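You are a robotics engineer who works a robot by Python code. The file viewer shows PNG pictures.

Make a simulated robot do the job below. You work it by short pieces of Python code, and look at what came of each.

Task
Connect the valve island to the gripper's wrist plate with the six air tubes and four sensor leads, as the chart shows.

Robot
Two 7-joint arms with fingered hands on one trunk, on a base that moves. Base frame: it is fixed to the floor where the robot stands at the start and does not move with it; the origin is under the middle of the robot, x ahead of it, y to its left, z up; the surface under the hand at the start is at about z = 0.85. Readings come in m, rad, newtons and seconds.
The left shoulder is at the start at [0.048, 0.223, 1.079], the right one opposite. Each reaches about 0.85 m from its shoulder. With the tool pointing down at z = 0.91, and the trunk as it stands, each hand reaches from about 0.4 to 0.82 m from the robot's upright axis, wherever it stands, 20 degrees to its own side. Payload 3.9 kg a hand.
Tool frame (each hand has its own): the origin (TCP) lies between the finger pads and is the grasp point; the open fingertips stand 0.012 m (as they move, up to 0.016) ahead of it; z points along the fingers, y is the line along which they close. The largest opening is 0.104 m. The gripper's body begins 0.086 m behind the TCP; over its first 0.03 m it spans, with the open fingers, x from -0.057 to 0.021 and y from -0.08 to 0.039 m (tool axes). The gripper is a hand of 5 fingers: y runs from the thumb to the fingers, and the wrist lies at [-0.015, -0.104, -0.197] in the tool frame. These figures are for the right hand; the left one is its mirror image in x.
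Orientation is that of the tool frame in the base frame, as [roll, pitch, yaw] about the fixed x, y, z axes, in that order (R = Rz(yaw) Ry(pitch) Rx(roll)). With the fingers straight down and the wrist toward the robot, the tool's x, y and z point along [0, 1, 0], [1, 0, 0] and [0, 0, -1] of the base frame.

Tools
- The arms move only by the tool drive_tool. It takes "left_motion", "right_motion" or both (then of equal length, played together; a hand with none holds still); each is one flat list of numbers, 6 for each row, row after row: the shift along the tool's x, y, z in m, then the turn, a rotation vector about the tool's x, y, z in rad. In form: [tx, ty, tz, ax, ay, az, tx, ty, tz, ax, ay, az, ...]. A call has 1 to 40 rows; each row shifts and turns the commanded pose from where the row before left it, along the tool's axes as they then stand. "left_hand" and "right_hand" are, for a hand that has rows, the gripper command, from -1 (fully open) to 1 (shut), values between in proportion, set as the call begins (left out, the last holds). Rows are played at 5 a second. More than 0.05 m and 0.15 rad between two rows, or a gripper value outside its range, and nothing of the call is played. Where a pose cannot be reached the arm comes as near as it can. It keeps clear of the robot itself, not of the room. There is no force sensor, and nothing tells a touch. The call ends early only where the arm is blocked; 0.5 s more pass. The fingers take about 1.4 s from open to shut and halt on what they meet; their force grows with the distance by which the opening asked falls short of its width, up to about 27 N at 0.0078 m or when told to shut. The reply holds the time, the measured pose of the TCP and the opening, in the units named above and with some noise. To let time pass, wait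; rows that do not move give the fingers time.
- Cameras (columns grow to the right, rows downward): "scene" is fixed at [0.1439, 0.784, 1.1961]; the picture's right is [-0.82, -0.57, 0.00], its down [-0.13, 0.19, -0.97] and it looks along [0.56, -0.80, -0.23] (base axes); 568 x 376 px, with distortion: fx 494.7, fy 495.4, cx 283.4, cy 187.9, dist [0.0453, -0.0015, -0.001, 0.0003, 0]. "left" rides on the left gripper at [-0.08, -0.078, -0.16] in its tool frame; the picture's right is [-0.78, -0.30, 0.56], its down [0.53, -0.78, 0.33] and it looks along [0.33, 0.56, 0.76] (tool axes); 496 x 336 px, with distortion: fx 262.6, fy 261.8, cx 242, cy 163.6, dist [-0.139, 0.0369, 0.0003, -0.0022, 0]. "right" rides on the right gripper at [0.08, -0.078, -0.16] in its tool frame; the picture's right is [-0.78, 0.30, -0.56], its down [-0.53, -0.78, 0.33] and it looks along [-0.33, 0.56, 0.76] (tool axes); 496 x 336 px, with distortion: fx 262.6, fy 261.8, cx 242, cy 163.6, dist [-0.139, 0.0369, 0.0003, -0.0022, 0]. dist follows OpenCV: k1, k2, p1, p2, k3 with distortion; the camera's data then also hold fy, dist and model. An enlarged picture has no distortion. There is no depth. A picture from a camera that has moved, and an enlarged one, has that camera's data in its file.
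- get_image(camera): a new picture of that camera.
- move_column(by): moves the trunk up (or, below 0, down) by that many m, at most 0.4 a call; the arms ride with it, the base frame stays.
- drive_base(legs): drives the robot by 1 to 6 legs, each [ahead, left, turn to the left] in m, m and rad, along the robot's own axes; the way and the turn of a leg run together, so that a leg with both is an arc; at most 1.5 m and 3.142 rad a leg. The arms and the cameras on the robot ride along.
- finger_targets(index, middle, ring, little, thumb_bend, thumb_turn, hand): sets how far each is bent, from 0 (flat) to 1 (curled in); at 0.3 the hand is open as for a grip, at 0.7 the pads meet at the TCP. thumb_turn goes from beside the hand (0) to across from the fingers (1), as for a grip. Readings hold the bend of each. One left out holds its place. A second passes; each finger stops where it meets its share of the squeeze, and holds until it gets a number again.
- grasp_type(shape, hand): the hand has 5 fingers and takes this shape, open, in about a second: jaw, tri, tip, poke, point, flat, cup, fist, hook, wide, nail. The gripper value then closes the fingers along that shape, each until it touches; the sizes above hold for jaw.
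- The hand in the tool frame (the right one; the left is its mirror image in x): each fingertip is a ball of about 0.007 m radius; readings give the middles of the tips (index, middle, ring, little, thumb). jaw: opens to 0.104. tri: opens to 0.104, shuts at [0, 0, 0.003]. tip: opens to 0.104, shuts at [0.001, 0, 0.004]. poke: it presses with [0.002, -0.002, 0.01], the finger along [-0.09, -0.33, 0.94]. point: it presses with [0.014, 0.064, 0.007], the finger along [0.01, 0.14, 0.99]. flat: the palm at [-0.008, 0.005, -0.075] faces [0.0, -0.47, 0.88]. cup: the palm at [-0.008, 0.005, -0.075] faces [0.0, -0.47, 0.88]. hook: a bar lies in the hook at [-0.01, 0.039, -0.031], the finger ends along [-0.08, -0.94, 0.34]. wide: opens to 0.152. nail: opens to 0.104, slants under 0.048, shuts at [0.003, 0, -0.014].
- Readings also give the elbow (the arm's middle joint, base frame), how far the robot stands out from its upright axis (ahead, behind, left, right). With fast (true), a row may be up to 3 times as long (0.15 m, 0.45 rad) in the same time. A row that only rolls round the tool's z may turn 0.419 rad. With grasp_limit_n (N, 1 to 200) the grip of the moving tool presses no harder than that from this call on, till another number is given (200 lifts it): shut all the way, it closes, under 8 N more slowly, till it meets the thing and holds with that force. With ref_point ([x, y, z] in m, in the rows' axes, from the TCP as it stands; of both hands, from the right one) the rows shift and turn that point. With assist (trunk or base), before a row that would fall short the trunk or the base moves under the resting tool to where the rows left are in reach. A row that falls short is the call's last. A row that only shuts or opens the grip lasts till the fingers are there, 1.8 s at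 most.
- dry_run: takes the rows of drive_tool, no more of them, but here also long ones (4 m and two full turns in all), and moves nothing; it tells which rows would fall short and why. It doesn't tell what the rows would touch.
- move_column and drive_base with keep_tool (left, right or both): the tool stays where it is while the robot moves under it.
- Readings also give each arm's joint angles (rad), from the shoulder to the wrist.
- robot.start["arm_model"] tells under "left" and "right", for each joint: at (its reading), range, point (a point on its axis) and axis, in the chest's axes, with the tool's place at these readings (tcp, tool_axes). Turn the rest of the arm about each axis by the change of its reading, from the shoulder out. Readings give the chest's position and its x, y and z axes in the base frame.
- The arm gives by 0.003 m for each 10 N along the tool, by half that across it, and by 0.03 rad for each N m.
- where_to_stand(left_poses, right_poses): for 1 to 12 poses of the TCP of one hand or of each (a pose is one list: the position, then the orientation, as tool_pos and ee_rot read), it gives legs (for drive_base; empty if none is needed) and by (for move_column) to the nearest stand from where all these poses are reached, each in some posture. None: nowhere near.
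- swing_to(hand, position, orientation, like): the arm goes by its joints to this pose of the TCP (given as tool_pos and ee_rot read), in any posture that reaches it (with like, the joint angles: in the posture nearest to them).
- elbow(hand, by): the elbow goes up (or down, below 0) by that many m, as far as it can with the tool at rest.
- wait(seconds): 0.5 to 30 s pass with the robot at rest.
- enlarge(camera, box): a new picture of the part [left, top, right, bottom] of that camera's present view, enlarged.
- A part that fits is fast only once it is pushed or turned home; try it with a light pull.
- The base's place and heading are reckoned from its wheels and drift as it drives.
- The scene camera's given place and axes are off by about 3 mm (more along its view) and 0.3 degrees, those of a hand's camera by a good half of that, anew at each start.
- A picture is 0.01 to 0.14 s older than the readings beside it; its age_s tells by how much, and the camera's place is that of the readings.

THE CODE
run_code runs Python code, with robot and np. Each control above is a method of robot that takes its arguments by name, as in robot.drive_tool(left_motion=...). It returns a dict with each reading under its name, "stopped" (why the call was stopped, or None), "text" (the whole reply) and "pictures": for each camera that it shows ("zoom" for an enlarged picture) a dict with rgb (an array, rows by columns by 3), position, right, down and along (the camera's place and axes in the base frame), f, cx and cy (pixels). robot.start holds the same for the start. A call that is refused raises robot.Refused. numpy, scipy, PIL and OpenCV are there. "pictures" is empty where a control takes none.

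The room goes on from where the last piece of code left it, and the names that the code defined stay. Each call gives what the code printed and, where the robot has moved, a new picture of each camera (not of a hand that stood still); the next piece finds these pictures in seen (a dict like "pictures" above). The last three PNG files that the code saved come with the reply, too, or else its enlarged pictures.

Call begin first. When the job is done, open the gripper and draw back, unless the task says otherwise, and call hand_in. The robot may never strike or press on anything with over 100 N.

Request:
begin()

```text
The code runs in /workdir/runs/start0.
time: 0.0
left_tool_pos: [0.4526, 0.1225, 1.1861]
left_ee_rot: [-3.14, 0.001, 1.569]
left_grip_width: 0.1035
left_shape: jaw
left_bend: [0.3, 0.3, 0.3, 0.3, 0.3, 0.97]
left_fingertips: [[-0.0058, 0.0578, 0.0029], [0.0111, 0.0592, 0.0039], [0.0276, 0.0595, 0.0002], [0.0427, 0.0572, -0.018], [0.0, -0.0588, 0.0015]]
left_joint angles: [2.1, 0.538, -1.025, 1.747, 1.415, -2.012, 1.115]
left_elbow: [0.3108, 0.3746, 1.201]
right_tool_pos: [0.5369, -0.2604, 1.178]
right_ee_rot: [-3.139, 0.0, 1.571]
right_grip_width: 0.1037
right_shape: jaw
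right_bend: [0.3, 0.3, 0.3, 0.3, 0.3, 0.97]
right_fingertips: [[0.0061, 0.0574, 0.0025], [-0.0121, 0.0586, 0.0037], [-0.0277, 0.0587, -0.0001], [-0.0436, 0.0578, -0.0194], [-0.0002, -0.0593, 0.0018]]
right_joint angles: [1.967, 0.728, -0.941, 1.501, -1.895, 1.904, -2.513]
right_elbow: [0.289, -0.4305, 1.1583]
trunk travel left (down, up): [-0.2, 0.191]
robot x, y, heading: [-0.0031, -0.0001, 0.001]
stands out: [0.613, 0.414, 0.452, 0.509]
chest position: [0.011, -0.0013, 1.0828]
chest axes: [[0.9911, 0.0001, -0.1332], [0.0, 1.0, 0.0005], [0.1332, -0.0005, 0.9911]]
at 0 s; pictures: scene, right, left
```

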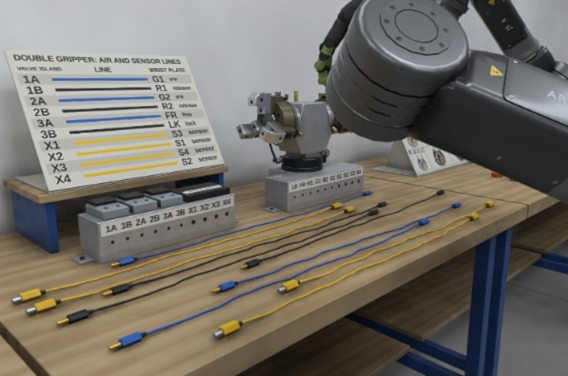

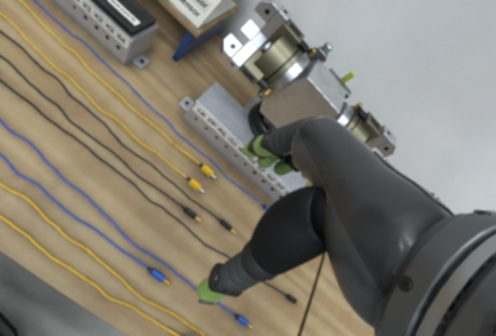

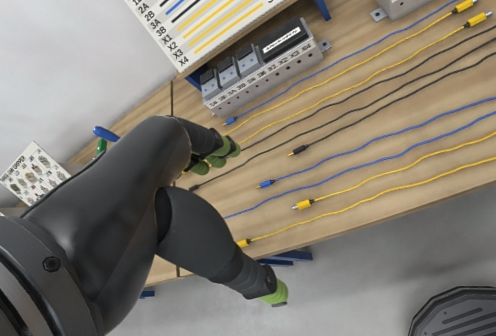

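```python
from PIL import Image
import json
def save(p,name):
    Image.fromarray(p['rgb']).save(name)
print(robot.start.keys())
print({k:v for k,v in robot.start['pictures']['scene'].items() if k!='rgb'})
print(robot.start['arm_model'])
r=robot.enlarge(camera='scene',box=[0,40,240,200]); save(r['pictures']['zoom'],'a.png')
print({k:v for k,v in r['pictures']['zoom'].items() if k!='rgb'}, r['pictures']['zoom']['rgb'].shape)
r=robot.enlarge(camera='scene',box=[70,170,250,290]); save(r['pictures']['zoom'],'b.png')
r=robot.enlarge(camera='scene',box=[255,145,385,230]); save(r['pictures']['zoom'],'c.png')
```

```text
dict_keys(['stopped', 'text', 'time', 'left_tool_pos', 'left_ee_rot', 'left_grip_width', 'left_shape', 'left_bend', 'left_fingertips', 'left_joint angles', 'left_elbow', 'right_tool_pos', 'right_ee_rot', 'right_grip_width', 'right_shape', 'right_bend', 'right_fingertips', 'right_joint angles', 'right_elbow', 'trunk travel left (down, up)', 'robot x, y, heading', 'stands out', 'chest position', 'chest axes', 'pictures', 'arm_model'])
{'position': array([0.1439, 0.784 , 1.1961]), 'right': array([-0.8213, -0.5704,  0.    ]), 'down': array([-0.1293,  0.1861, -0.974 ]), 'along': array([ 0.5556, -0.8   , -0.2266]), 'f': 494.7, 'cx': 283.4, 'cy': 187.9, 'fy': 495.4, 'dist': array([ 0.0453, -0.0015, -0.001 ,  0.0003,  0.    ]), 'model': 'radial', 'age_s': 0.052}
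{'left': {'at': [2.09928, 0.53826, -1.02398, 1.74655, 1.41581, -2.01167, 1.11492], 'range': [[-1.15192, 2.96706], [-0.40143, 2.56563], [-2.56563, 2.56563], [0.03491, 2.51327], [-2.86234, 2.86234], [-2.00713, 2.00713], [-3.00197, 3.00197]], 'point': [[0.0378, 0.1541, 0.0003], [0.0378, 0.2236, 0.0003], [0.1106, 0.274, 0.043], [0.2828, 0.377, 0.1559], [0.2962, 0.306, 0.2233], [0.2928, 0.1392, 0.3435], [0.3315, 0.1391, 0.3044]], 'axis': [[-0.0001, -1.0, 0.0005], [-0.5058, 0.0005, 0.8626], [-0.7407, -0.5129, -0.434], [0.662, -0.4468, -0.6018], [0.0165, 0.8114, -0.5843], [-0.6382, -0.4413, -0.6309], [-0.7031, 0.0003, 0.7111]], 'slides': [False, False, False, False, False, False, False], 'tcp': [0.4227, 0.124, 0.162], 'tool_axes': [[-0.0007, 1.0, -0.0011], [0.991, 0.0008, 0.1336], [0.1336, -0.001, -0.991]]}, 'right': {'at': [1.96646, 0.72815, -0.94003, 1.50133, -1.89525, 1.90346, -2.51397], 'range': [[-1.15192, 2.96706], [-0.40143, 2.56563], [-2.56563, 2.56563], [0.03491, 2.51327], [-2.86234, 2.86234], [-2.00713, 2.00713], [-3.00197, 3.00197]], 'point': [[0.0378, -0.153, 0.0005], [0.0378, -0.2225, 0.0005], [0.1054, -0.2879, 0.029], [0.2686, -0.4284, 0.1104], [0.3124, -0.3888, 0.1896], [0.377, -0.2745, 0.3479], [0.4157, -0.2746, 0.3088]], 'axis': [[-0.0001, -1.0, 0.0005], [0.3872, -0.0005, -0.922], [0.6881, -0.6654, 0.2894], [-0.6746, -0.4398, 0.5929], [0.3144, 0.5555, 0.7698], [-0.4179, 0.8091, -0.4132], [0.703, -0.0002, -0.7112]], 'slides': [False, False, False, False, False, False, False], 'tcp': [0.5068, -0.2596, 0.1663], 'tool_axes': [[-0.0003, 1.0, -0.0005], [0.9911, 0.0003, 0.1334], [0.1334, -0.0005, -0.9911]]}}
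{'position': array([0.1439, 0.784 , 1.1961]), 'right': array([-0.8213, -0.5704,  0.    ]), 'down': array([-0.1293,  0.1861, -0.974 ]), 'along': array([ 0.5556, -0.8   , -0.2266]), 'f': 1171.6, 'cx': 666.1, 'cy': 347.9, 'age_s': 0.052} (377, 568, 3)
at 0 s; pictures: a.png, b.png, c.png
```

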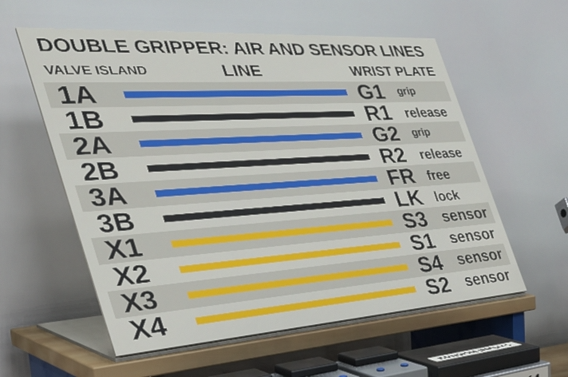

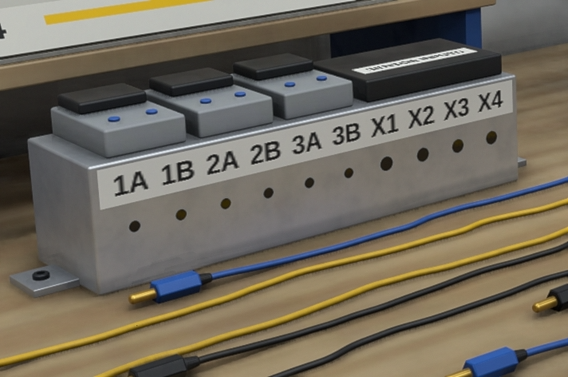

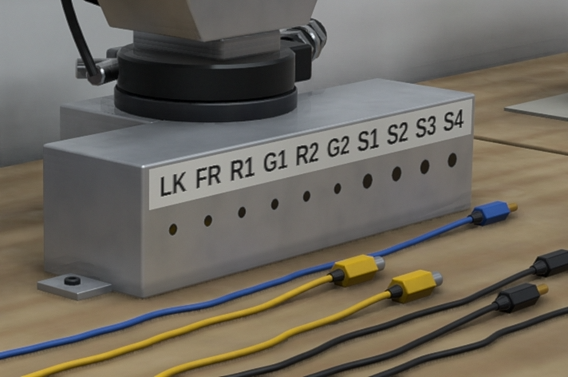

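```python
r=robot.enlarge(camera='scene',box=[0,250,190,376]); save(r['pictures']['zoom'],'a.png')
r=robot.enlarge(camera='scene',box=[180,240,370,366]); save(r['pictures']['zoom'],'b.png')
r=robot.enlarge(camera='scene',box=[320,130,540,276]); save(r['pictures']['zoom'],'c.png')
```

```text
at 0 s; pictures: a.png, b.png, c.png
```

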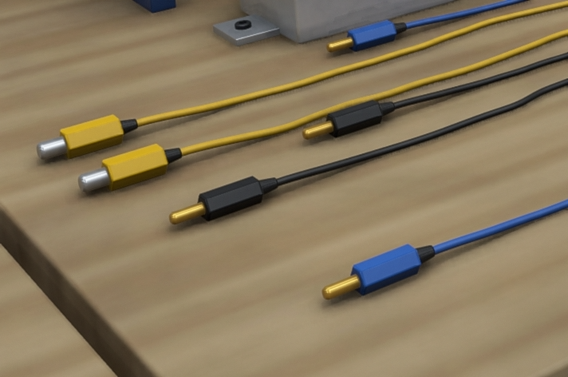

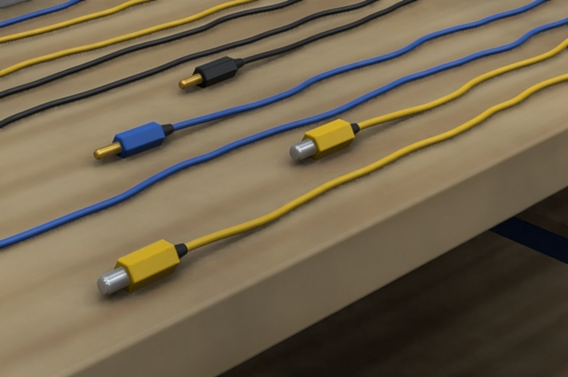

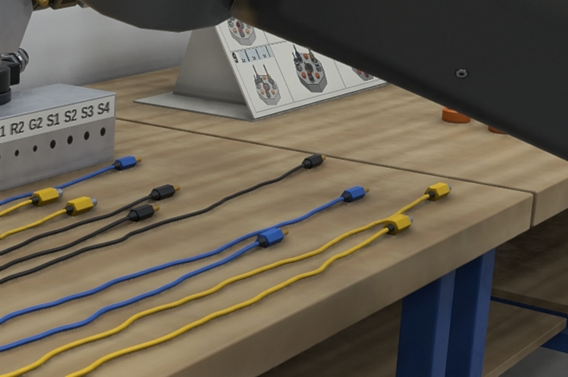

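```python
lib = r'''
import numpy as np, cv2, time
from PIL import Image, ImageDraw
from scipy.spatial.transform import Rotation as Rot
np.set_printoptions(precision=4,suppress=True,linewidth=170)
def save(p,name):
    Image.fromarray(p['rgb'] if isinstance(p,dict) else p).save(name)
def Kof(p):
    K=np.array([[p['f'],0,p['cx']],[0,p.get('fy',p['f']),p['cy']],[0,0,1.]])
    d=np.array(p['dist'],float) if p.get('dist') is not None else np.zeros(5)
    return K,d
def Rc(p): return np.array([p['right'],p['down'],p['along']],float).T
def ray(p,uv):
    K,d=Kof(p)
    n=cv2.undistortPointsIter(np.array([[uv]],float),K,d,None,None,(3,100,1e-10))[0,0]
    v=Rc(p)@np.array([n[0],n[1],1.]); return np.array(p['position'],float),v/np.linalg.norm(v)
def onz(p,uv,z):
    o,v=ray(p,uv); return o+v*(z-o[2])/v[2]
def onplane(p,uv,P0,n):
    o,v=ray(p,uv); return o+v*np.dot(np.array(P0)-o,n)/np.dot(v,n)
def proj(p,X):
    X=np.atleast_2d(np.array(X,float)); K,d=Kof(p)
    c=(X-np.array(p['position']))@Rc(p)
    uv,_=cv2.projectPoints(c.reshape(-1,1,3),np.zeros(3),np.zeros(3),K,d)
    return uv.reshape(-1,2) if len(X)>1 else uv.reshape(2)
def tri(rays):
    A=np.zeros((3,3));b=np.zeros(3)
    for o,v in rays:
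        M=np.eye(3)-np.outer(v,v);A+=M;b+=M@o
    X=np.linalg.solve(A,b)
    return X,[np.linalg.norm(np.cross(X-o,v)) for o,v in rays]
'''
open('lib.py','w').write(lib); exec(lib)
S=robot.start['pictures']['scene']
L=robot.start['pictures']['left'];Rr=robot.start['pictures']['right']
for n,uv in dict(blue1=(126,261),y1=(30,295),y2=(45,305),k1=(120,289),k2=(77,316),k3=(253,263),b2=(226,286),b3=(130,340),y3=(291,286),y4=(230,328),
  blue1r=(368,192),y1r=(337,205),y2r=(350,209),k1r=(382,204),k2r=(374,212),k3r=(441,192),b2r=(457,204),b3r=(424,221),y3r=(489,203),y4r=(475,216),vL=(101,263),vR=(234,232),wL=(288,212),wR=(363,196)).items():
    print(n,onz(S,uv,0.855))
print(tri([ray(S,(126,261)),ray(L,(231,121))]))
print(tri([ray(S,(253,263)),ray(L,(299,150))]))
print(tri([ray(S,(291,286)),ray(L,(304,205))]))
print(tri([ray(S,(337,205)),ray(Rr,(207,170))]))
print(tri([ray(S,(424,221)),ray(Rr,(157,274))]))
```

```text
blue1 [0.8789 0.2378 0.855 ]
y1 [0.884 0.414 0.855]
y2 [0.8319 0.4201 0.855 ]
k1 [0.7862 0.3218 0.855 ]
k2 [0.7612 0.414  0.855 ]
k3 [0.6785 0.1123 0.855 ]
b2 [0.6526 0.2167 0.855 ]
b3 [0.6449 0.4141 0.855 ]
y3 [0.5649 0.1559 0.855 ]
y4 [0.5574 0.317  0.855 ]
blue1r [ 0.746  -0.5181  0.855 ]
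y1r [ 0.7498 -0.3372  0.855 ]
y2r [ 0.7033 -0.3215  0.855 ]
k1r [ 0.6564 -0.4146  0.855 ]
k2r [ 0.6409 -0.3307  0.855 ]
k3r [ 0.5713 -0.6391  0.855 ]
b2r [ 0.4938 -0.5278  0.855 ]
b3r [ 0.5119 -0.3265  0.855 ]
y3r [ 0.4275 -0.5866  0.855 ]
y4r [ 0.4254 -0.438   0.855 ]
vL [0.9084 0.2698 0.855 ]
vR [ 0.8256 -0.007   0.855 ]
wL [ 0.8183 -0.2073  0.855 ]
wR [ 0.7367 -0.4658  0.855 ]
(array([0.87  , 0.2438, 0.8584]), [np.float64(0.0006876037423008684), np.float64(0.0006876037423008712)])
(array([0.6726, 0.1205, 0.8594]), [np.float64(0.0005291199716822034), np.float64(0.0005291199716823055)])
(array([0.5596, 0.164 , 0.8594]), [np.float64(0.00012676400797939256), np.float64(0.00012676400797933995)])
(array([ 0.7392, -0.3171,  0.8612]), [np.float64(0.00021188659729596228), np.float64(0.00021188659729605574)])
(array([ 0.5086, -0.3149,  0.8585]), [np.float64(0.0005280494831101788), np.float64(0.0005280494831100458)])
at 0 s; pictures: none, as the robot has not moved
```

```python
Z={}
Z['Lv']=robot.enlarge(camera='left',box=[195,20,345,130])['pictures']['zoom']; save(Z['Lv'],'a.png')
Z['Rw']=robot.enlarge(camera='right',box=[170,90,330,215])['pictures']['zoom']; save(Z['Rw'],'b.png')
Z['Lp']=robot.enlarge(camera='left',box=[240,135,350,220])['pictures']['zoom']; save(Z['Lp'],'c.png')
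for k in Z: print(Z[k]['rgb'].shape,Z[k]['f'])
```

```text
(331, 496, 3) 722.6
(331, 496, 3) 674.6
(331, 496, 3) 987.7
at 0 s; pictures: a.png, b.png, c.png
```

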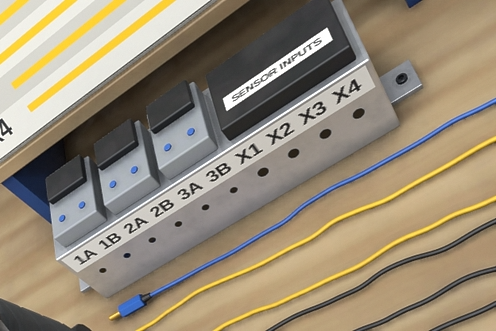

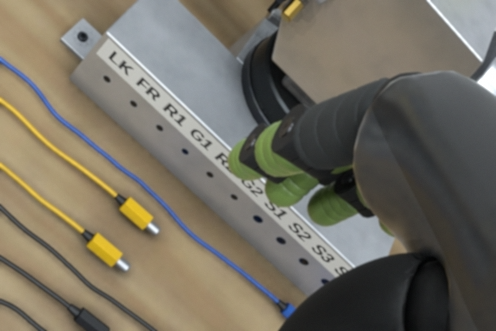

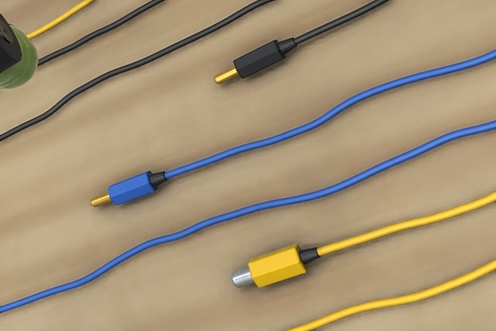

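```python
Z['Sv']=robot.enlarge(camera='scene',box=[70,170,250,290])['pictures']['zoom']
Z['Sw']=robot.enlarge(camera='scene',box=[255,145,385,230])['pictures']['zoom']
def darkc(p,uv,r=9):
    g=p['rgb'].astype(float).max(2) if False else p['rgb'].astype(float)[:,:,2]
    u,v=int(round(uv[0])),int(round(uv[1]))
    for it in range(2):
        w=g[v-r:v+r+1,u-r:u+r+1]; bg=np.median(np.r_[w[0],w[-1],w[:,0],w[:,-1]]); mn=np.percentile(w,2)
        m=np.clip((bg-w)/(bg-mn),0,1); m=np.clip((m-0.3)/0.4,0,1)
        yy,xx=np.mgrid[v-r:v+r+1,u-r:u+r+1]
        c=np.array([(m*xx).sum(),(m*yy).sum()])/m.sum(); u,v=int(round(c[0])),int(round(c[1]))
    return c
sv=[(134,226),(181,214),(225,203),(268,193),(309,182),(348,173),(386,163),(422,154),(457,146),(491,137)]
lv=[(102,270),(127,255),(152,240),(178,224),(205,207),(234,190),(263,172),(293,153),(325,133),(358,113)]
sw=[(173,229),(207,220),(241,212),(274,204),(306,196),(337,188),(367,181),(396,173),(424,167),(452,160)]
rw=[(106,79),(133,103),(160,128),(185,151),(209,174),(234,196),(257,219),(281,240),(303,261),(326,282)]
V0=[];W0=[]
for a,b in zip(sv,lv):
    X,e=tri([ray(Z['Sv'],darkc(Z['Sv'],a)),ray(Z['Lv'],darkc(Z['Lv'],b,7))]);V0.append(X);print(X,round(e[0],4))
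for a,b in zip(sw,rw):
    X,e=tri([ray(Z['Sw'],darkc(Z['Sw'],a)),ray(Z['Rw'],darkc(Z['Rw'],b,7))]);W0.append(X);print(X,round(e[0],4))
V0=np.array(V0);W0=np.array(W0)
for P in (V0,W0):
    d=np.polyfit(np.arange(10),P,1)[0];print(d,np.linalg.norm(d),np.degrees(np.arctan2(d[1],d[0]))+90)
p=Z['Lp']
for n,pts in dict(blue=[(91,203),(110,197),(151,182),(166,176)],yel=[(233,280),(252,273),(303,256),(318,251)],bw=[(126,179),(133,200)],yw=[(272,252),(281,279)]).items():
    X=np.array([onz(p,q,0.859) for q in pts]);print(n,X[0],np.linalg.norm(np.diff(X,axis=0),axis=1))
```

```text
[0.9021 0.2469 0.8897] 0.0001
[0.897  0.2174 0.8896] 0.0002
[0.8917 0.1881 0.8896] 0.0002
[0.8864 0.1587 0.8896] 0.0002
[0.8812 0.1293 0.8896] 0.0001
[0.8759 0.1    0.8896] 0.0001
[0.8705 0.0707 0.8896] 0.0001
[0.8653 0.0413 0.8896] 0.0001
[0.8599 0.012  0.8896] 0.0001
[ 0.8546 -0.0174  0.8896] 0.0001
[ 0.818  -0.2379  0.8873] 0.0011
[ 0.8127 -0.2673  0.8873] 0.001
[ 0.8075 -0.2968  0.8874] 0.0009
[ 0.8022 -0.3261  0.8874] 0.0009
[ 0.7968 -0.3555  0.8875] 0.0008
[ 0.7915 -0.3849  0.8876] 0.0007
[ 0.7862 -0.4143  0.8877] 0.0006
[ 0.7809 -0.4437  0.8877] 0.0005
[ 0.7757 -0.4732  0.8877] 0.0004
[ 0.7712 -0.5106  0.8851] 0.0033
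[-0.0053 -0.0294 -0.    ] 0.02982984758824186 -10.205442047471692
[-0.0052 -0.0298 -0.0001] 0.030296973161637177 -9.977787386371702
blue [0.6524 0.2487 0.859 ] [0.0133 0.0279 0.01  ]
yel [0.5667 0.1886 0.859 ] [0.0112 0.0287 0.0082]
bw [0.6534 0.2222 0.859 ] [0.0144]
yw [0.5695 0.1629 0.859 ] [0.0152]
at 0 s; pictures: 011_zoom.png, 012_zoom.png
```

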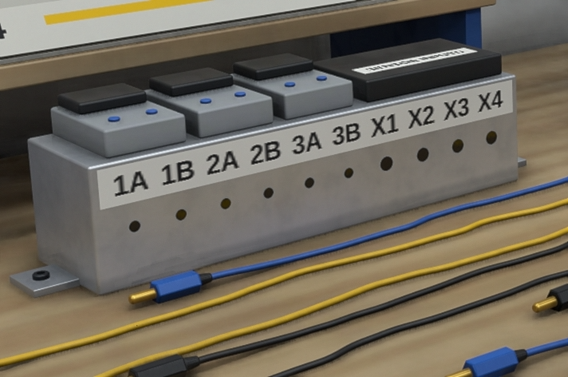

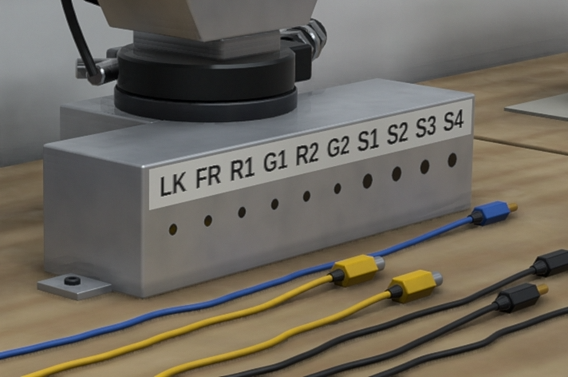

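```python
def show(r,h):
    print(r['stopped'],r[h+'_shape'],r[h+'_grip_width'],r[h+'_bend'],'\n',np.array(r[h+'_fingertips']).tolist())
ims=[]
for sh in ['tip','tri','nail']:
    r=robot.grasp_type(shape=sh,hand='right'); show(r,'right')
    r=robot.drive_tool(right_motion=[0]*6,right_hand=0.7); show(r,'right')
    ims.append(r['pictures']['right']['rgb'])
print(r['text'])
save(np.hstack(ims),'a.png')
```

```text
None tip 0.1029 [0.31, 0.9, 0.93, 0.92, 0.3, 0.97] 
 [[0.0009, 0.0582, 0.0025], [-0.0087, -0.0029, -0.0434], [-0.0251, -0.0069, -0.0529], [-0.0368, -0.0081, -0.0553], [-0.0002, -0.0593, 0.0018]]
None tip 0.0141 [0.64, 0.93, 0.95, 0.96, 0.64, 1.0] 
 [[0.0006, 0.0142, 0.004], [-0.0094, -0.0039, -0.0469], [-0.0254, -0.0073, -0.0554], [-0.037, -0.0082, -0.0624], [0.0005, -0.0157, 0.0031]]
Traceback (most recent call last):
  File "code6", line 7, in <module>
    ims.append(r['pictures']['right']['rgb'])
               ~~~~~~~~~~~~~^^^^^^^^^
KeyError: 'right'
at 4 s; pictures: scene, right
```

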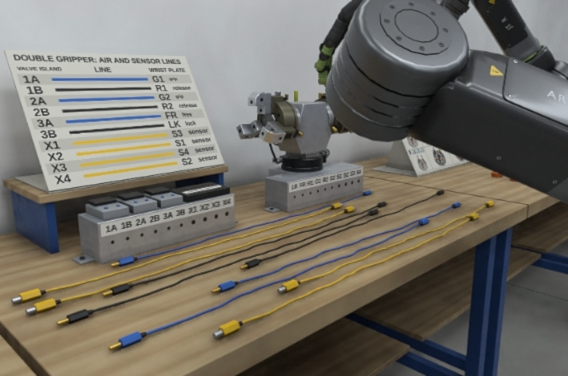

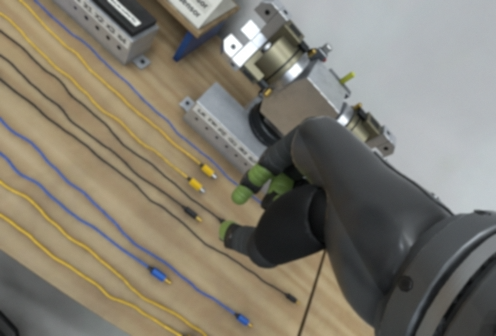

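```python
lib2 = r'''
from scipy.optimize import least_squares
AM=robot.start['arm_model']
ST={'r':robot.start}
def upd(r):
    ST['r']=r
    if r.get('stopped'): print('STOPPED:',r['stopped'])
    return r
def Rm(rpy): return Rot.from_euler('xyz',rpy).as_matrix()
def rpy(R): return Rot.from_matrix(R).as_euler('xyz')
def pose(h,r=None):
    r=r or ST['r']; return np.array(r[h+'_tool_pos'],float),Rm(r[h+'_ee_rot'])
def chest(r=None):
    r=r or ST['r']; return np.array(r['chest position'],float),np.array(r['chest axes'],float).T
def fkc(h,q):
    m=AM[h];R=np.eye(3);t=np.zeros(3);pts=[]
    for i in range(7):
        a=np.array(m['axis'][i]);a=a/np.linalg.norm(a);p=np.array(m['point'][i])
        pts.append(R@p+t)
        Ri=cv2.Rodrigues(a*(q[i]-m['at'][i]))[0]
        t=R@(p-Ri@p)+t;R=R@Ri
    return R@np.array(m['tcp'])+t,R@np.array(m['tool_axes']).T,np.array(pts)
def fk(h,q,ch=None):
    c,C=ch or chest(); p,R,pts=fkc(h,q); return C@p+c,C@R,pts@C.T+c
def ik(h,P,R,ch=None,q0=None,n=6,wc=0.002,seed=0):
    rg=np.array(AM[h]['range']);mid=rg.mean(1);half=(rg[:,1]-rg[:,0])/2
    rs=np.random.RandomState(seed);out=[]
    def f(q):
        p,Rq,_=fk(h,q,ch)
        return np.r_[p-P,0.3*cv2.Rodrigues(R.T@Rq)[0].ravel(),wc*((q-mid)/half)**3]
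    for k in range(n):
        s=np.clip(q0,rg[:,0]+1e-3,rg[:,1]-1e-3) if (k==0 and q0 is not None) else mid+half*rs.uniform(-.8,.8,7)
        o=least_squares(f,s,bounds=(rg[:,0],rg[:,1]),max_nfev=60)
        e=np.linalg.norm(o.fun[:6]); out.append((e,float(np.min(half-abs(o.x-mid))),o.x))
    out.sort(key=lambda o:(o[0]>0.002)*(1+o[0])-0.1*o[1]); return out
def show(r,h):
    print(r['stopped'],r[h+'_shape'],r[h+'_grip_width'],r[h+'_bend'],'\n',np.array(r[h+'_fingertips']).tolist())
def img(c):
    r=robot.get_image(camera=c); ST['r']=r if 'left_tool_pos' in r else ST['r']; return r['pictures'][c]
def zoom(c,box):
    r=robot.enlarge(camera=c,box=[float(b) for b in box]); ST['r']=r if 'left_tool_pos' in r else ST['r']; return r['pictures']['zoom']
'''
open('lib2.py','w').write(lib2); exec(lib2)
r=robot.get_image(camera='left'); print(r.keys()); print(r['text'])
ims=[]
for sh in ['tri','nail','tip']:
    r=robot.grasp_type(shape=sh,hand='right'); show(r,'right')
    r=upd(robot.drive_tool(right_motion=[0]*6,right_hand=0.7)); show(r,'right')
    ims.append(zoom('right',[180,110,380,290])['rgb'])
print(r['text'])
save(np.hstack(ims),'a.png')
print(fk('right',r['right_joint angles']))
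```

```text
dict_keys(['stopped', 'text', 'taken', 'pictures'])
taken
None tri 0.0949 [0.32, 0.35, 0.95, 0.96, 0.33, 0.97] 
 [[0.0073, 0.0565, 0.0038], [-0.0093, 0.0517, 0.0041], [-0.0254, -0.0073, -0.0554], [-0.037, -0.0082, -0.0624], [0.0007, -0.0581, 0.0027]]
None tri 0.0132 [0.63, 0.64, 0.95, 0.96, 0.65, 1.0] 
 [[0.0091, 0.0143, 0.0047], [-0.0089, 0.0155, 0.0042], [-0.0254, -0.0073, -0.0554], [-0.0357, -0.0081, -0.0616], [0.0005, -0.0151, 0.0024]]
None nail 0.096 [0.32, 0.92, 0.95, 0.96, 0.31, 0.98] 
 [[0.0002, 0.058, 0.002], [-0.0089, -0.0045, -0.0454], [-0.0254, -0.0073, -0.0554], [-0.0357, -0.0081, -0.0616], [-0.0003, -0.058, 0.0018]]
None nail 0.0158 [0.73, 0.93, 0.95, 0.96, 0.5, 1.0] 
 [[0.0032, 0.0154, -0.0144], [-0.0091, -0.0042, -0.0466], [-0.0254, -0.0073, -0.0554], [-0.0357, -0.0081, -0.0616], [0.0033, -0.0161, -0.0148]]
None tip 0.089 [0.32, 0.93, 0.95, 0.96, 0.37, 0.98] 
 [[-0.0004, 0.0571, 0.0018], [-0.0091, -0.0042, -0.0466], [-0.0254, -0.0073, -0.0554], [-0.0357, -0.0081, -0.0616], [0.0013, -0.0569, 0.0021]]
None tip 0.0162 [0.64, 0.93, 0.95, 0.96, 0.64, 1.0] 
 [[0.0005, 0.0134, 0.0037], [-0.0091, -0.0042, -0.0466], [-0.0254, -0.0073, -0.0554], [-0.0357, -0.0081, -0.0616], [-0.0003, -0.0153, 0.0029]]
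time: 13.7
left_tool_pos: [0.4525, 0.1221, 1.1861]
left_ee_rot: [-3.14, 0.001, 1.569]
left_grip_width: 0.1035
left_shape: jaw
left_bend: [0.3, 0.3, 0.3, 0.3, 0.3, 0.97]
left_fingertips: [[-0.0058, 0.0578, 0.0029], [0.0111, 0.0592, 0.0039], [0.0276, 0.0595, 0.0002], [0.0427, 0.0572, -0.018], [0.0, -0.0588, 0.0015]]
left_joint angles: [2.1, 0.538, -1.025, 1.745, 1.417, -2.012, 1.115]
left_elbow: [0.3108, 0.3746, 1.201]
right_tool_pos: [0.5358, -0.2597, 1.1806]
right_ee_rot: [-3.137, -0.002, 1.571]
right_grip_width: 0.0162
right_shape: tip
right_bend: [0.64, 0.93, 0.95, 0.96, 0.64, 1.0]
right_fingertips: [[0.0005, 0.0134, 0.0037], [-0.0091, -0.0042, -0.0466], [-0.0254, -0.0073, -0.0554], [-0.0357, -0.0081, -0.0616], [-0.0003, -0.0153, 0.0029]]
right_joint angles: [1.97, 0.726, -0.939, 1.501, -1.892, 1.908, -2.512]
right_elbow: [0.2906, -0.4299, 1.161]
right joints allow a turn about the tool's z of: [1.745, -0.349]
trunk travel left (down, up): [-0.2, 0.191]
robot x, y, heading: [-0.0031, -0.0001, 0.001]
stands out: [0.578, 0.414, 0.452, 0.509]
chest position: [0.0109, -0.0013, 1.0828]
chest axes: [[0.9911, 0.0001, -0.1332], [0.0, 1.0, 0.0005], [0.1332, -0.0005, 0.9911]]
(array([ 0.534 , -0.2599,  1.1815]), array([[-0.0016,  1.    , -0.0012],
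       [ 1.    ,  0.0016,  0.0008],
       [ 0.0008, -0.0012, -1.    ]]), array([[ 0.0484, -0.1543,  1.0782],
       [ 0.0484, -0.2238,  1.0781],
       [ 0.1193, -0.289 ,  1.0976],
       [ 0.292 , -0.4292,  1.1572],
       [ 0.3455, -0.3895,  1.2301],
       [ 0.4298, -0.2752,  1.3789],
       [ 0.4629, -0.2752,  1.3349]]))
at 14 s; pictures: scene, a.png
```

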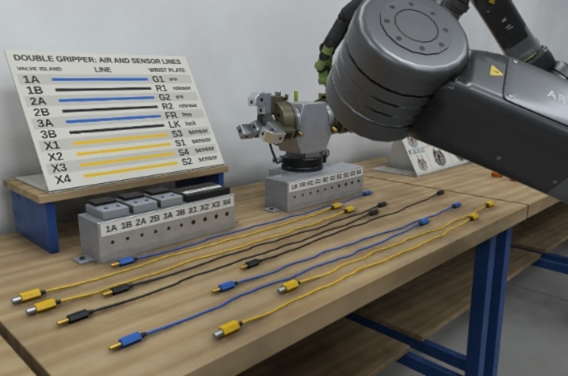

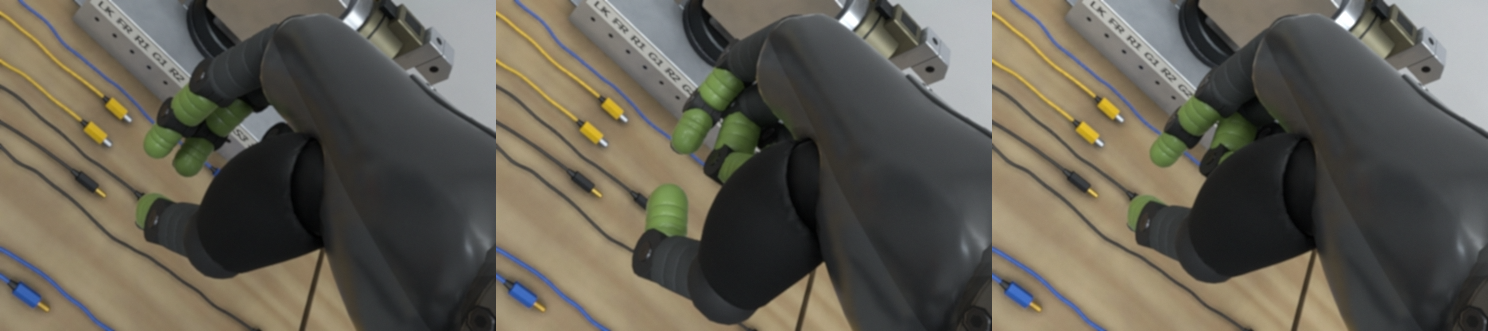

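```python
lib3=r'''
ANG=np.radians(-10.2)
N=np.array([np.cos(ANG),np.sin(ANG),0]);T=np.array([-np.sin(ANG),np.cos(ANG),0]);U=np.array([0,0,1.])
B=np.c_[N,T,U]
def tb(p): return np.array(p)@B
def bt(*p): 
    p=p[0] if len(p)==1 else p
    return np.array(p,float)@B.T
def graspR(h,d,th,opt='B',roll=0):
    # d: pin direction; th: tilt (deg) of the fingers toward the pin; roll about pin
    d=np.array(d,float);d/=np.linalg.norm(d);up=U-d*d[2];up/=np.linalg.norm(up);th=np.radians(th)
    z=d*np.sin(th)-up*np.cos(th);f=d*np.cos(th)+up*np.sin(th)
    s=1 if ((h=='left')==(opt=='B')) else -1
    x=s*f;y=np.cross(z,x)
    return Rot.from_rotvec(d*np.radians(roll)).as_matrix()@np.c_[x,y,z]
def chest_at(bn,bt_,dz=0,head=0):
    Rb=Rot.from_euler('z',ANG+head).as_matrix()
    return bt(bn,bt_,0)+Rb@np.array([0.014,0,1.083+dz]),Rb@np.array([[0.9911,0,-0.1332],[0,1,0],[0.1332,0,0.9911]]).T
'''
open('lib3.py','w').write(lib3); exec(lib3)
print(tb(V0),tb(W0))
for n,uv in dict(blue1=(126,261),y1=(30,295),y2=(45,305),k1=(120,289),k2=(77,316),k3=(253,263),b2=(226,286),b3=(130,340),y3=(291,286),y4=(230,328),
  blue1r=(368,192),y1r=(337,205),y2r=(350,209),k1r=(382,204),k2r=(374,212),k3r=(441,192),b2r=(457,204),b3r=(424,221),y3r=(489,203),y4r=(475,216)).items():
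    print(n,tb(onz(S,uv,0.8595)))
print('edge',[tb(onz(S,uv,0.852)) for uv in [(250,350),(400,271),(526,206),(0,323),(45,372)]])
import time;t0=time.time()
for opt,h,bT in [('B','left',0.1),('A','right',0.55)]:
  for th in (0,20,40):
    ch=chest_at(0.15,bT)
    out=[]
    for P,d in [((0.81,0.39,0.86),T),((0.79,0.56,0.86),T),((0.52,0.26,0.86),T),((0.56,0.52,0.86),T),((0.82,0.403,0.888),N),((0.82,0.134,0.888),N)]:
        o=ik(h,bt(P),graspR(h,d,th,opt),ch,n=4)[0]; out.append((round(o[0],3),round(o[1],2)))
    print(opt,th,[(float(a),b) for a,b in out])
print(time.time()-t0)
```

```text
[[0.8442 0.4027 0.8897]
 [0.8443 0.3728 0.8896]
 [0.8443 0.343  0.8896]
 [0.8443 0.3132 0.8896]
 [0.8443 0.2833 0.8896]
 [0.8443 0.2535 0.8896]
 [0.8443 0.2237 0.8896]
 [0.8443 0.1939 0.8896]
 [0.8442 0.164  0.8896]
 [0.8442 0.1343 0.8896]] [[ 0.8472 -0.0893  0.8873]
 [ 0.8472 -0.1192  0.8873]
 [ 0.8473 -0.1491  0.8874]
 [ 0.8473 -0.1789  0.8874]
 [ 0.8472 -0.2088  0.8875]
 [ 0.8472 -0.2386  0.8876]
 [ 0.8471 -0.2685  0.8877]
 [ 0.8471 -0.2984  0.8877]
 [ 0.8472 -0.3283  0.8877]
 [ 0.8495 -0.3659  0.8851]]
blue1 [0.8121 0.395  0.8595]
y1 [0.7863 0.567  0.8595]
y2 [0.7346 0.5639 0.8595]
k1 [0.7074 0.4605 0.8595]
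k2 [0.667  0.5456 0.8595]
k3 [0.6394 0.2382 0.8595]
b2 [0.596  0.335  0.8595]
b3 [0.554  0.5254 0.8595]
y3 [0.5214 0.2607 0.8595]
y4 [0.486  0.4158 0.8595]
blue1r [ 0.8151 -0.3623  0.8595]
y1r [ 0.7872 -0.186   0.8595]
y2r [ 0.7393 -0.1788  0.8595]
k1r [ 0.71   -0.2774  0.8595]
k2r [ 0.6803 -0.1987  0.8595]
k3r [ 0.6666 -0.5104  0.8595]
b2r [ 0.5719 -0.4158  0.8595]
b3r [ 0.5542 -0.2172  0.8595]
y3r [ 0.5178 -0.4845  0.8595]
y4r [ 0.4898 -0.3405  0.8595]
edge [array([0.4353, 0.4244, 0.852 ]), array([0.4406, 0.0654, 0.852 ]), array([ 0.4487, -0.5502,  0.852 ]), array([0.7386, 0.6227, 0.852 ]), array([0.5722, 0.6234, 0.852 ])]
B 0 [(0.0, 0.65), (0.0, 0.82), (0.011, 0.0), (0.0, 0.35), (0.023, 0.09), (0.006, 0.1)]
B 20 [(0.0, 0.46), (0.0, 0.73), (0.0, 0.04), (0.0, 0.21), (0.0, 0.73), (0.0, 0.72)]
B 40 [(0.0, 0.48), (0.0, 0.64), (0.0, 0.1), (0.0, 0.14), (0.0, 1.08), (0.0, 0.82)]
A 0 [(0.0, 0.62), (0.0, 0.59), (0.003, 0.0), (0.0, 0.27), (0.0, 0.17), (0.0, 0.37)]
A 20 [(0.0, 0.78), (0.0, 0.77), (0.0, 0.1), (0.0, 0.16), (0.0, 0.27), (0.0, 0.4)]
A 40 [(0.0, 0.89), (0.0, 0.87), (0.0, 0.26), (0.0, 0.13), (0.0, 0.2), (0.0, 0.52)]
22.520984172821045
at 14 s; pictures: none, as the robot has not moved
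```

```python
lib4=r'''
def rows_between(P0,R0,P1,R1,ds=0.03,da=0.12,n=None):
    w=Rot.from_matrix(R0.T@R1).as_rotvec()
    n=n or max(1,int(np.ceil(max(np.linalg.norm(P1-P0)/ds,np.linalg.norm(w)/da))))
    out=[];R=R0.copy();dR=Rot.from_rotvec(w/n).as_matrix()
    for k in range(n):
        out.append(np.r_[R.T@(P1-P0)/n,w/n]);R=R@dR
    return out
def plan(h,wps,ds=0.03,da=0.12):
    P,R=pose(h);rows=[]
    for w in wps:
        P1=np.array(w[0],float);R1=R if w[1] is None else w[1]
        rows+=rows_between(P,R,P1,R1,w[2] if len(w)>2 else ds,da);P,R=P1,R1
    return rows,P,R
def play(h,rows,g=None,**kw):
    for i in range(0,len(rows),40):
        a={h+'_motion':[float(x) for x in np.ravel(rows[i:i+40])]}
        if g is not None: a[h+'_hand']=float(g)
        r=upd(robot.drive_tool(**a,**kw))
        if r['stopped']: break
    return r
def err(h,P,R):
    p,Rq=pose(h);return tb(P-p),np.degrees(tb(Rot.from_matrix(R@Rq.T).as_rotvec()))
def go(h,wps,g=None,ds=0.03,da=0.12,quiet=False,**kw):
    rows,P,R=plan(h,wps,ds,da);r=play(h,rows,g,**kw)
    e,a=err(h,P,R)
    if not quiet or np.linalg.norm(e)>0.004: print(h,'at',tb(pose(h)[0]),'err mm',(e*1000).round(1),'deg',a.round(1),'w',r[h+'_grip_width'])
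    return r
def dry(h,wps,ds=0.03,da=0.12):
    rows,P,R=plan(h,wps,ds,da)
    r=robot.dry_run(**{h+'_motion':[float(x) for x in np.ravel(rows[:40])]});print(r['text']);return r
def rel(h,d,g=None,ds=0.03,**kw):
    P,R=pose(h);return go(h,[(P+bt(d),R)],g,ds,**kw)
def grip(h,g,n=1,**kw):
    return play(h,[np.zeros(6)]*n,g,**kw)
def zoomat(c,X,half=40,p=None):
    p=p or img(c);u,v=proj(p,X);H,W=p['rgb'].shape[:2];hv=half*H/W
    u=np.clip(u,half,W-half);v=np.clip(v,hv,H-hv)
    return zoom(c,[u-half,v-hv,u+half,v+hv])
def mont(ps,name,cols=3):
    ims=[p['rgb'] if isinstance(p,dict) else p for p in ps];H=max(i.shape[0] for i in ims);W=max(i.shape[1] for i in ims)
    cols=min(cols,len(ims));rows=-(-len(ims)//cols);o=np.zeros((H*rows,W*cols,3),np.uint8)
    for k,i in enumerate(ims): o[(k//cols)*H:(k//cols)*H+i.shape[0],(k%cols)*W:(k%cols)*W+i.shape[1]]=i
    save(o,name)
'''
open('lib4.py','w').write(lib4); exec(lib4)
upd(robot.grasp_type(shape='tip',hand='left'))
wp=[(bt(0.6,0.36,1.03),graspR('left',N,30))]
dry('left',wp)
```

```text
every row is in reach
left fingertips at the last pose, as now bent (base frame): [[0.645, 0.192, 1.029], [0.64, 0.256, 1.075], [0.65, 0.257, 1.09], [0.658, 0.258, 1.101], [0.665, 0.308, 1.029]]
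at 15 s; pictures: scene, left
```

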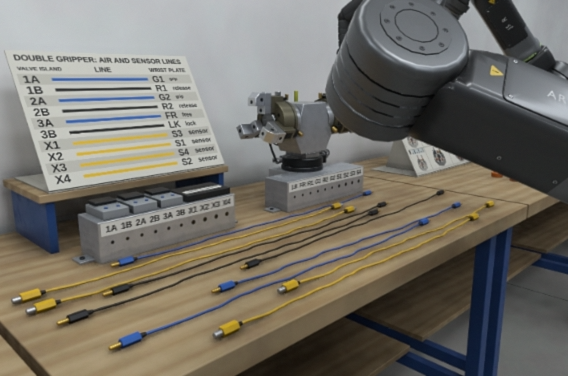

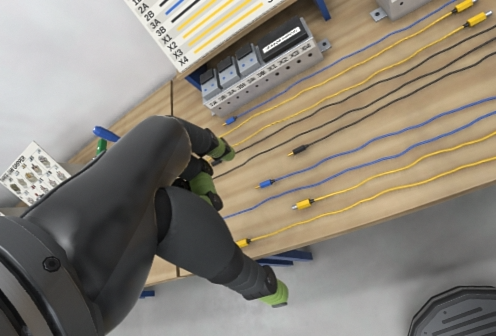

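```python
r=go('left',wp,g=0.7)
print(r['text'])
a=zoomat('scene',pose('left')[0]+[0,0,0.05],140)
mont([a],'a.png')
```

```text
left at [0.5988 0.3618 1.0297] err mm [ 1.2 -1.8  0.3] deg [ 0.1  0.1 -0. ] w 0.0161
time: 21.3
left_tool_pos: [0.6534, 0.25, 1.0297]
left_ee_rot: [3.14, -0.526, -0.177]
left_grip_width: 0.0161
left_shape: tip
left_bend: [0.64, 0.93, 0.95, 0.96, 0.64, 1.0]
left_fingertips: [[-0.0008, 0.0143, 0.0041], [0.0092, -0.0029, -0.0475], [0.0253, -0.007, -0.0556], [0.0361, -0.0076, -0.0626], [0.0001, -0.016, 0.003]]
left_joint angles: [1.655, 0.665, -0.941, 1.004, 1.806, -1.499, -1.562]
left_elbow: [0.3132, 0.4141, 1.08]
right_tool_pos: [0.5358, -0.2591, 1.1807]
right_ee_rot: [-3.137, 0.0, 1.571]
right_grip_width: 0.0164
right_shape: tip
right_bend: [0.64, 0.93, 0.95, 0.96, 0.64, 1.0]
right_fingertips: [[0.0005, 0.0134, 0.0037], [-0.0091, -0.0042, -0.0466], [-0.0254, -0.0073, -0.0554], [-0.0357, -0.0081, -0.0616], [-0.0003, -0.0153, 0.0029]]
right_joint angles: [1.963, 0.728, -0.935, 1.506, -1.895, 1.909, -2.51]
right_elbow: [0.2906, -0.4299, 1.161]
left joints allow a turn about the tool's z of: [1.396, -4.189]
trunk travel left (down, up): [-0.2, 0.191]
robot x, y, heading: [-0.0031, -0.0001, 0.001]
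stands out: [0.679, 0.414, 0.489, 0.509]
chest position: [0.0101, 0.0005, 1.0851]
chest axes: [[0.9912, 0.0, -0.132], [0.0, 1.0, -0.0001], [0.132, 0.0001, 0.9912]]
at 21 s; pictures: scene, left, a.png
```

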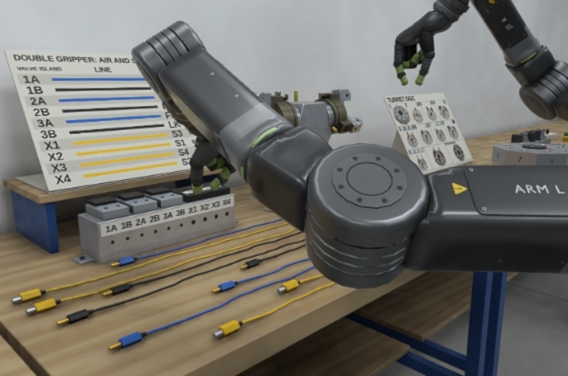

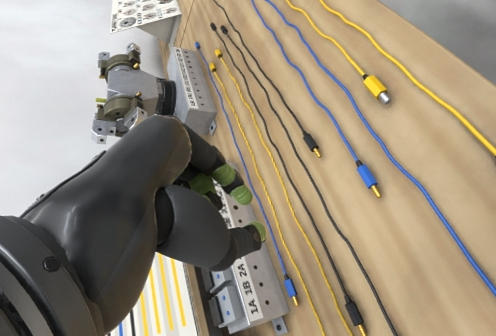

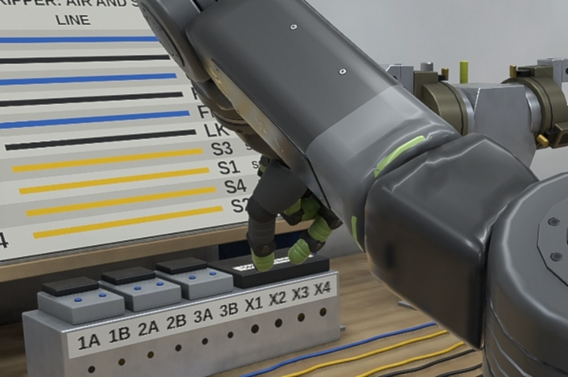

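```python
def mark(p,pts,col=(255,0,0),r=2,labels=None,sc=1):
    im=Image.fromarray(p['rgb']) if isinstance(p,dict) and 'im' not in p else p['im']
    if sc!=1 and 'im' not in p: im=im.resize((im.width*sc,im.height*sc),Image.BICUBIC)
    d=ImageDraw.Draw(im)
    for k,X in enumerate(pts):
        u,v=(proj(p,X)+0.5)*sc-0.5;d.ellipse([u-r,v-r,u+r,v+r],fill=col)
        if labels: d.text((u+3,v),labels[k],fill=col)
    q=dict(p);q['im']=im;return q
P,R=pose('right')
a=zoomat('scene',P+[0,0,0.04],70)
g=[(0,y,z) for y in np.arange(-0.06,0.061,0.02) for z in np.arange(-0.08,0.021,0.02)]
q=mark(a,[P+R@np.array(x) for x in g],sc=2);q['im'].save('a.png')
P,R=pose('left')
a=zoomat('scene',P+[0,0,0.02],48)
g=[(0,y,z) for y in np.arange(-0.04,0.041,0.02) for z in np.arange(-0.04,0.021,0.02)]
q=mark(a,[P+R@np.array(x) for x in g],sc=2);q['im'].save('b.png')
```

```text
at 21 s; pictures: a.png, b.png
```

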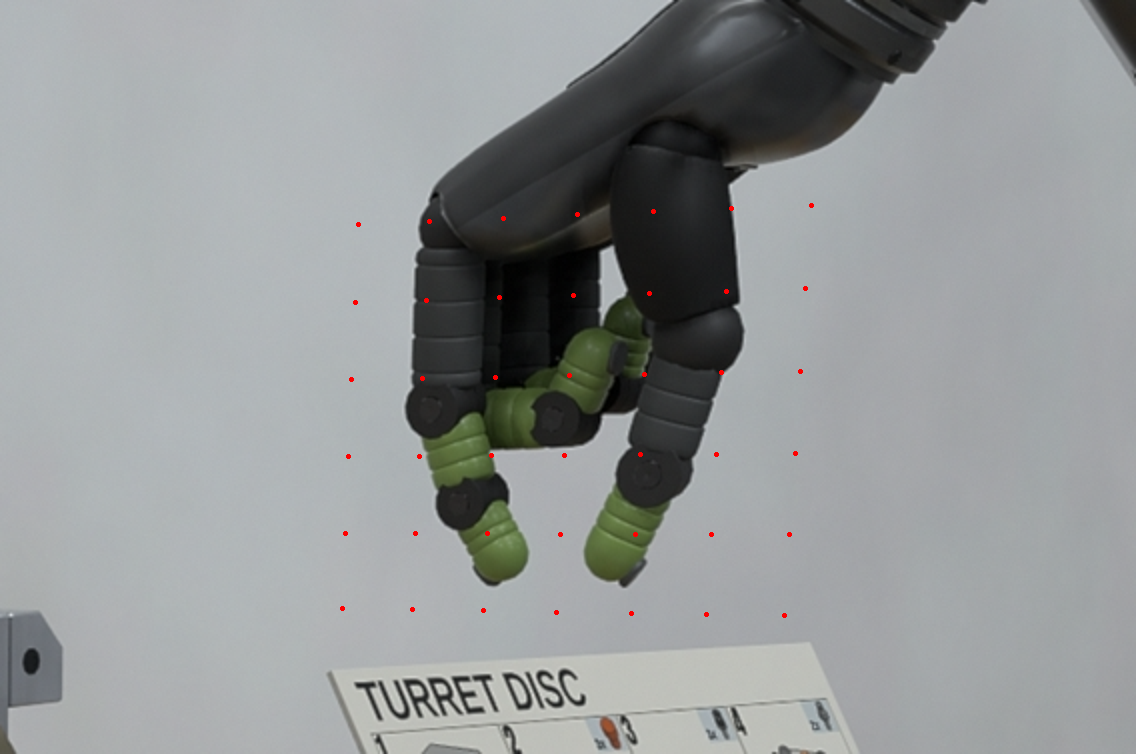

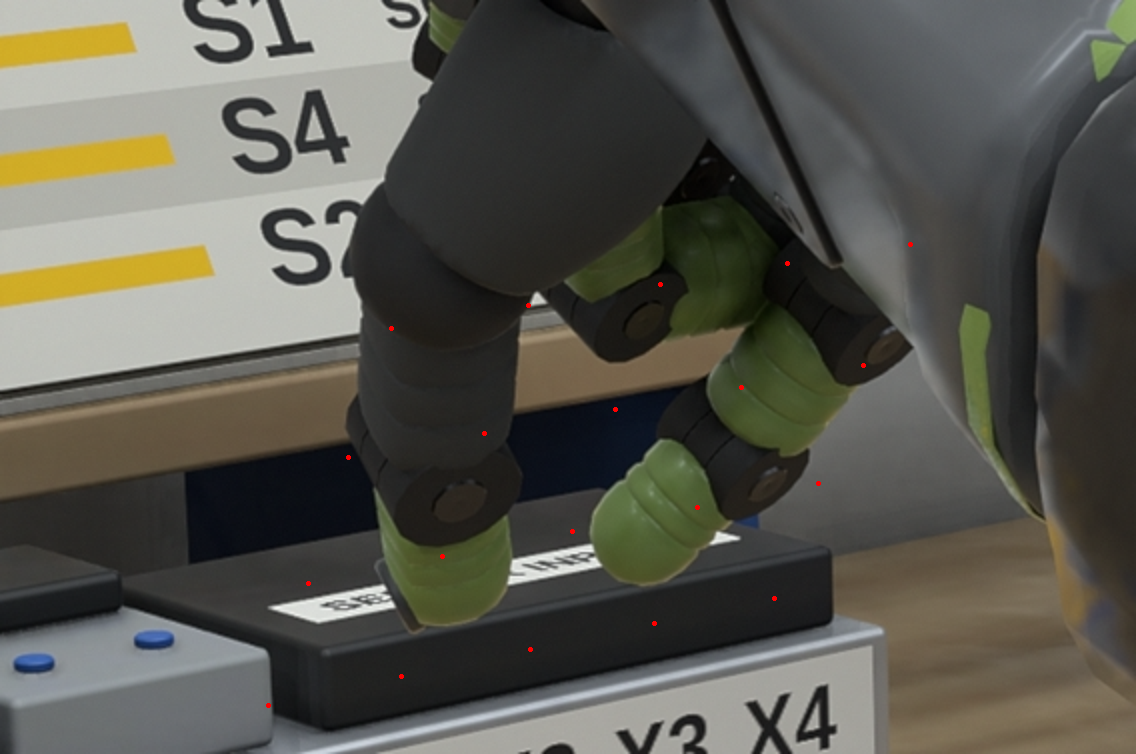

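```python
lib5=r'''
CAMP={'left':np.array([-0.08,-0.078,-0.16]),'right':np.array([0.08,-0.078,-0.16])}
CAMR={}
for h in ('left','right'):
    P,R=pose(h,robot.start);p=robot.start['pictures'][h]
    CAMR[h]=R.T@Rc(p);CAMP[h]=R.T@(np.array(p['position'])-P)
def campose(h,C,X,roll,uv=None):
    # tool pose with the camera at C, X at pixel uv
    a=np.array(X,float)-C;a/=np.linalg.norm(a)
    r=np.cross(a,U);r/=np.linalg.norm(r);M=np.c_[r,np.cross(a,r),a]@Rot.from_euler('z',roll,degrees=True).as_matrix()
    if uv is not None:
        v=np.array([(uv[0]-242)/262.,(uv[1]-164)/262.,1]);v/=np.linalg.norm(v)
        ax=np.cross(v,[0,0,1]);M=M@Rot.from_rotvec(ax/np.linalg.norm(ax)*np.arccos(v[2])).as_matrix()
    R=M@CAMR[h].T;return C-R@CAMP[h],R
'''
open('lib5.py','w').write(lib5); exec(lib5)
print(CAMP,CAMR)
r=go('left',[(bt(0.40,0.30,1.05),graspR('left',T,0))])
a=img('left');save(a,'a.png')
```

```text
{'left': array([-0.0791, -0.0769, -0.1585]), 'right': array([ 0.0799, -0.0782, -0.1616])} {'left': array([[-0.7765,  0.5323,  0.3372],
       [-0.2928, -0.7786,  0.555 ],
       [ 0.5579,  0.3322,  0.7605]]), 'right': array([[-0.7773, -0.5343, -0.3321],
       [ 0.2964, -0.7765,  0.5559],
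       [-0.555 ,  0.3336,  0.7621]])}
left at [0.4015 0.2991 1.0533] err mm [-1.5  0.9 -3.3] deg [-0.   0.3 -0.1] w 0.0161
at 24 s; pictures: scene, left, a.png
```

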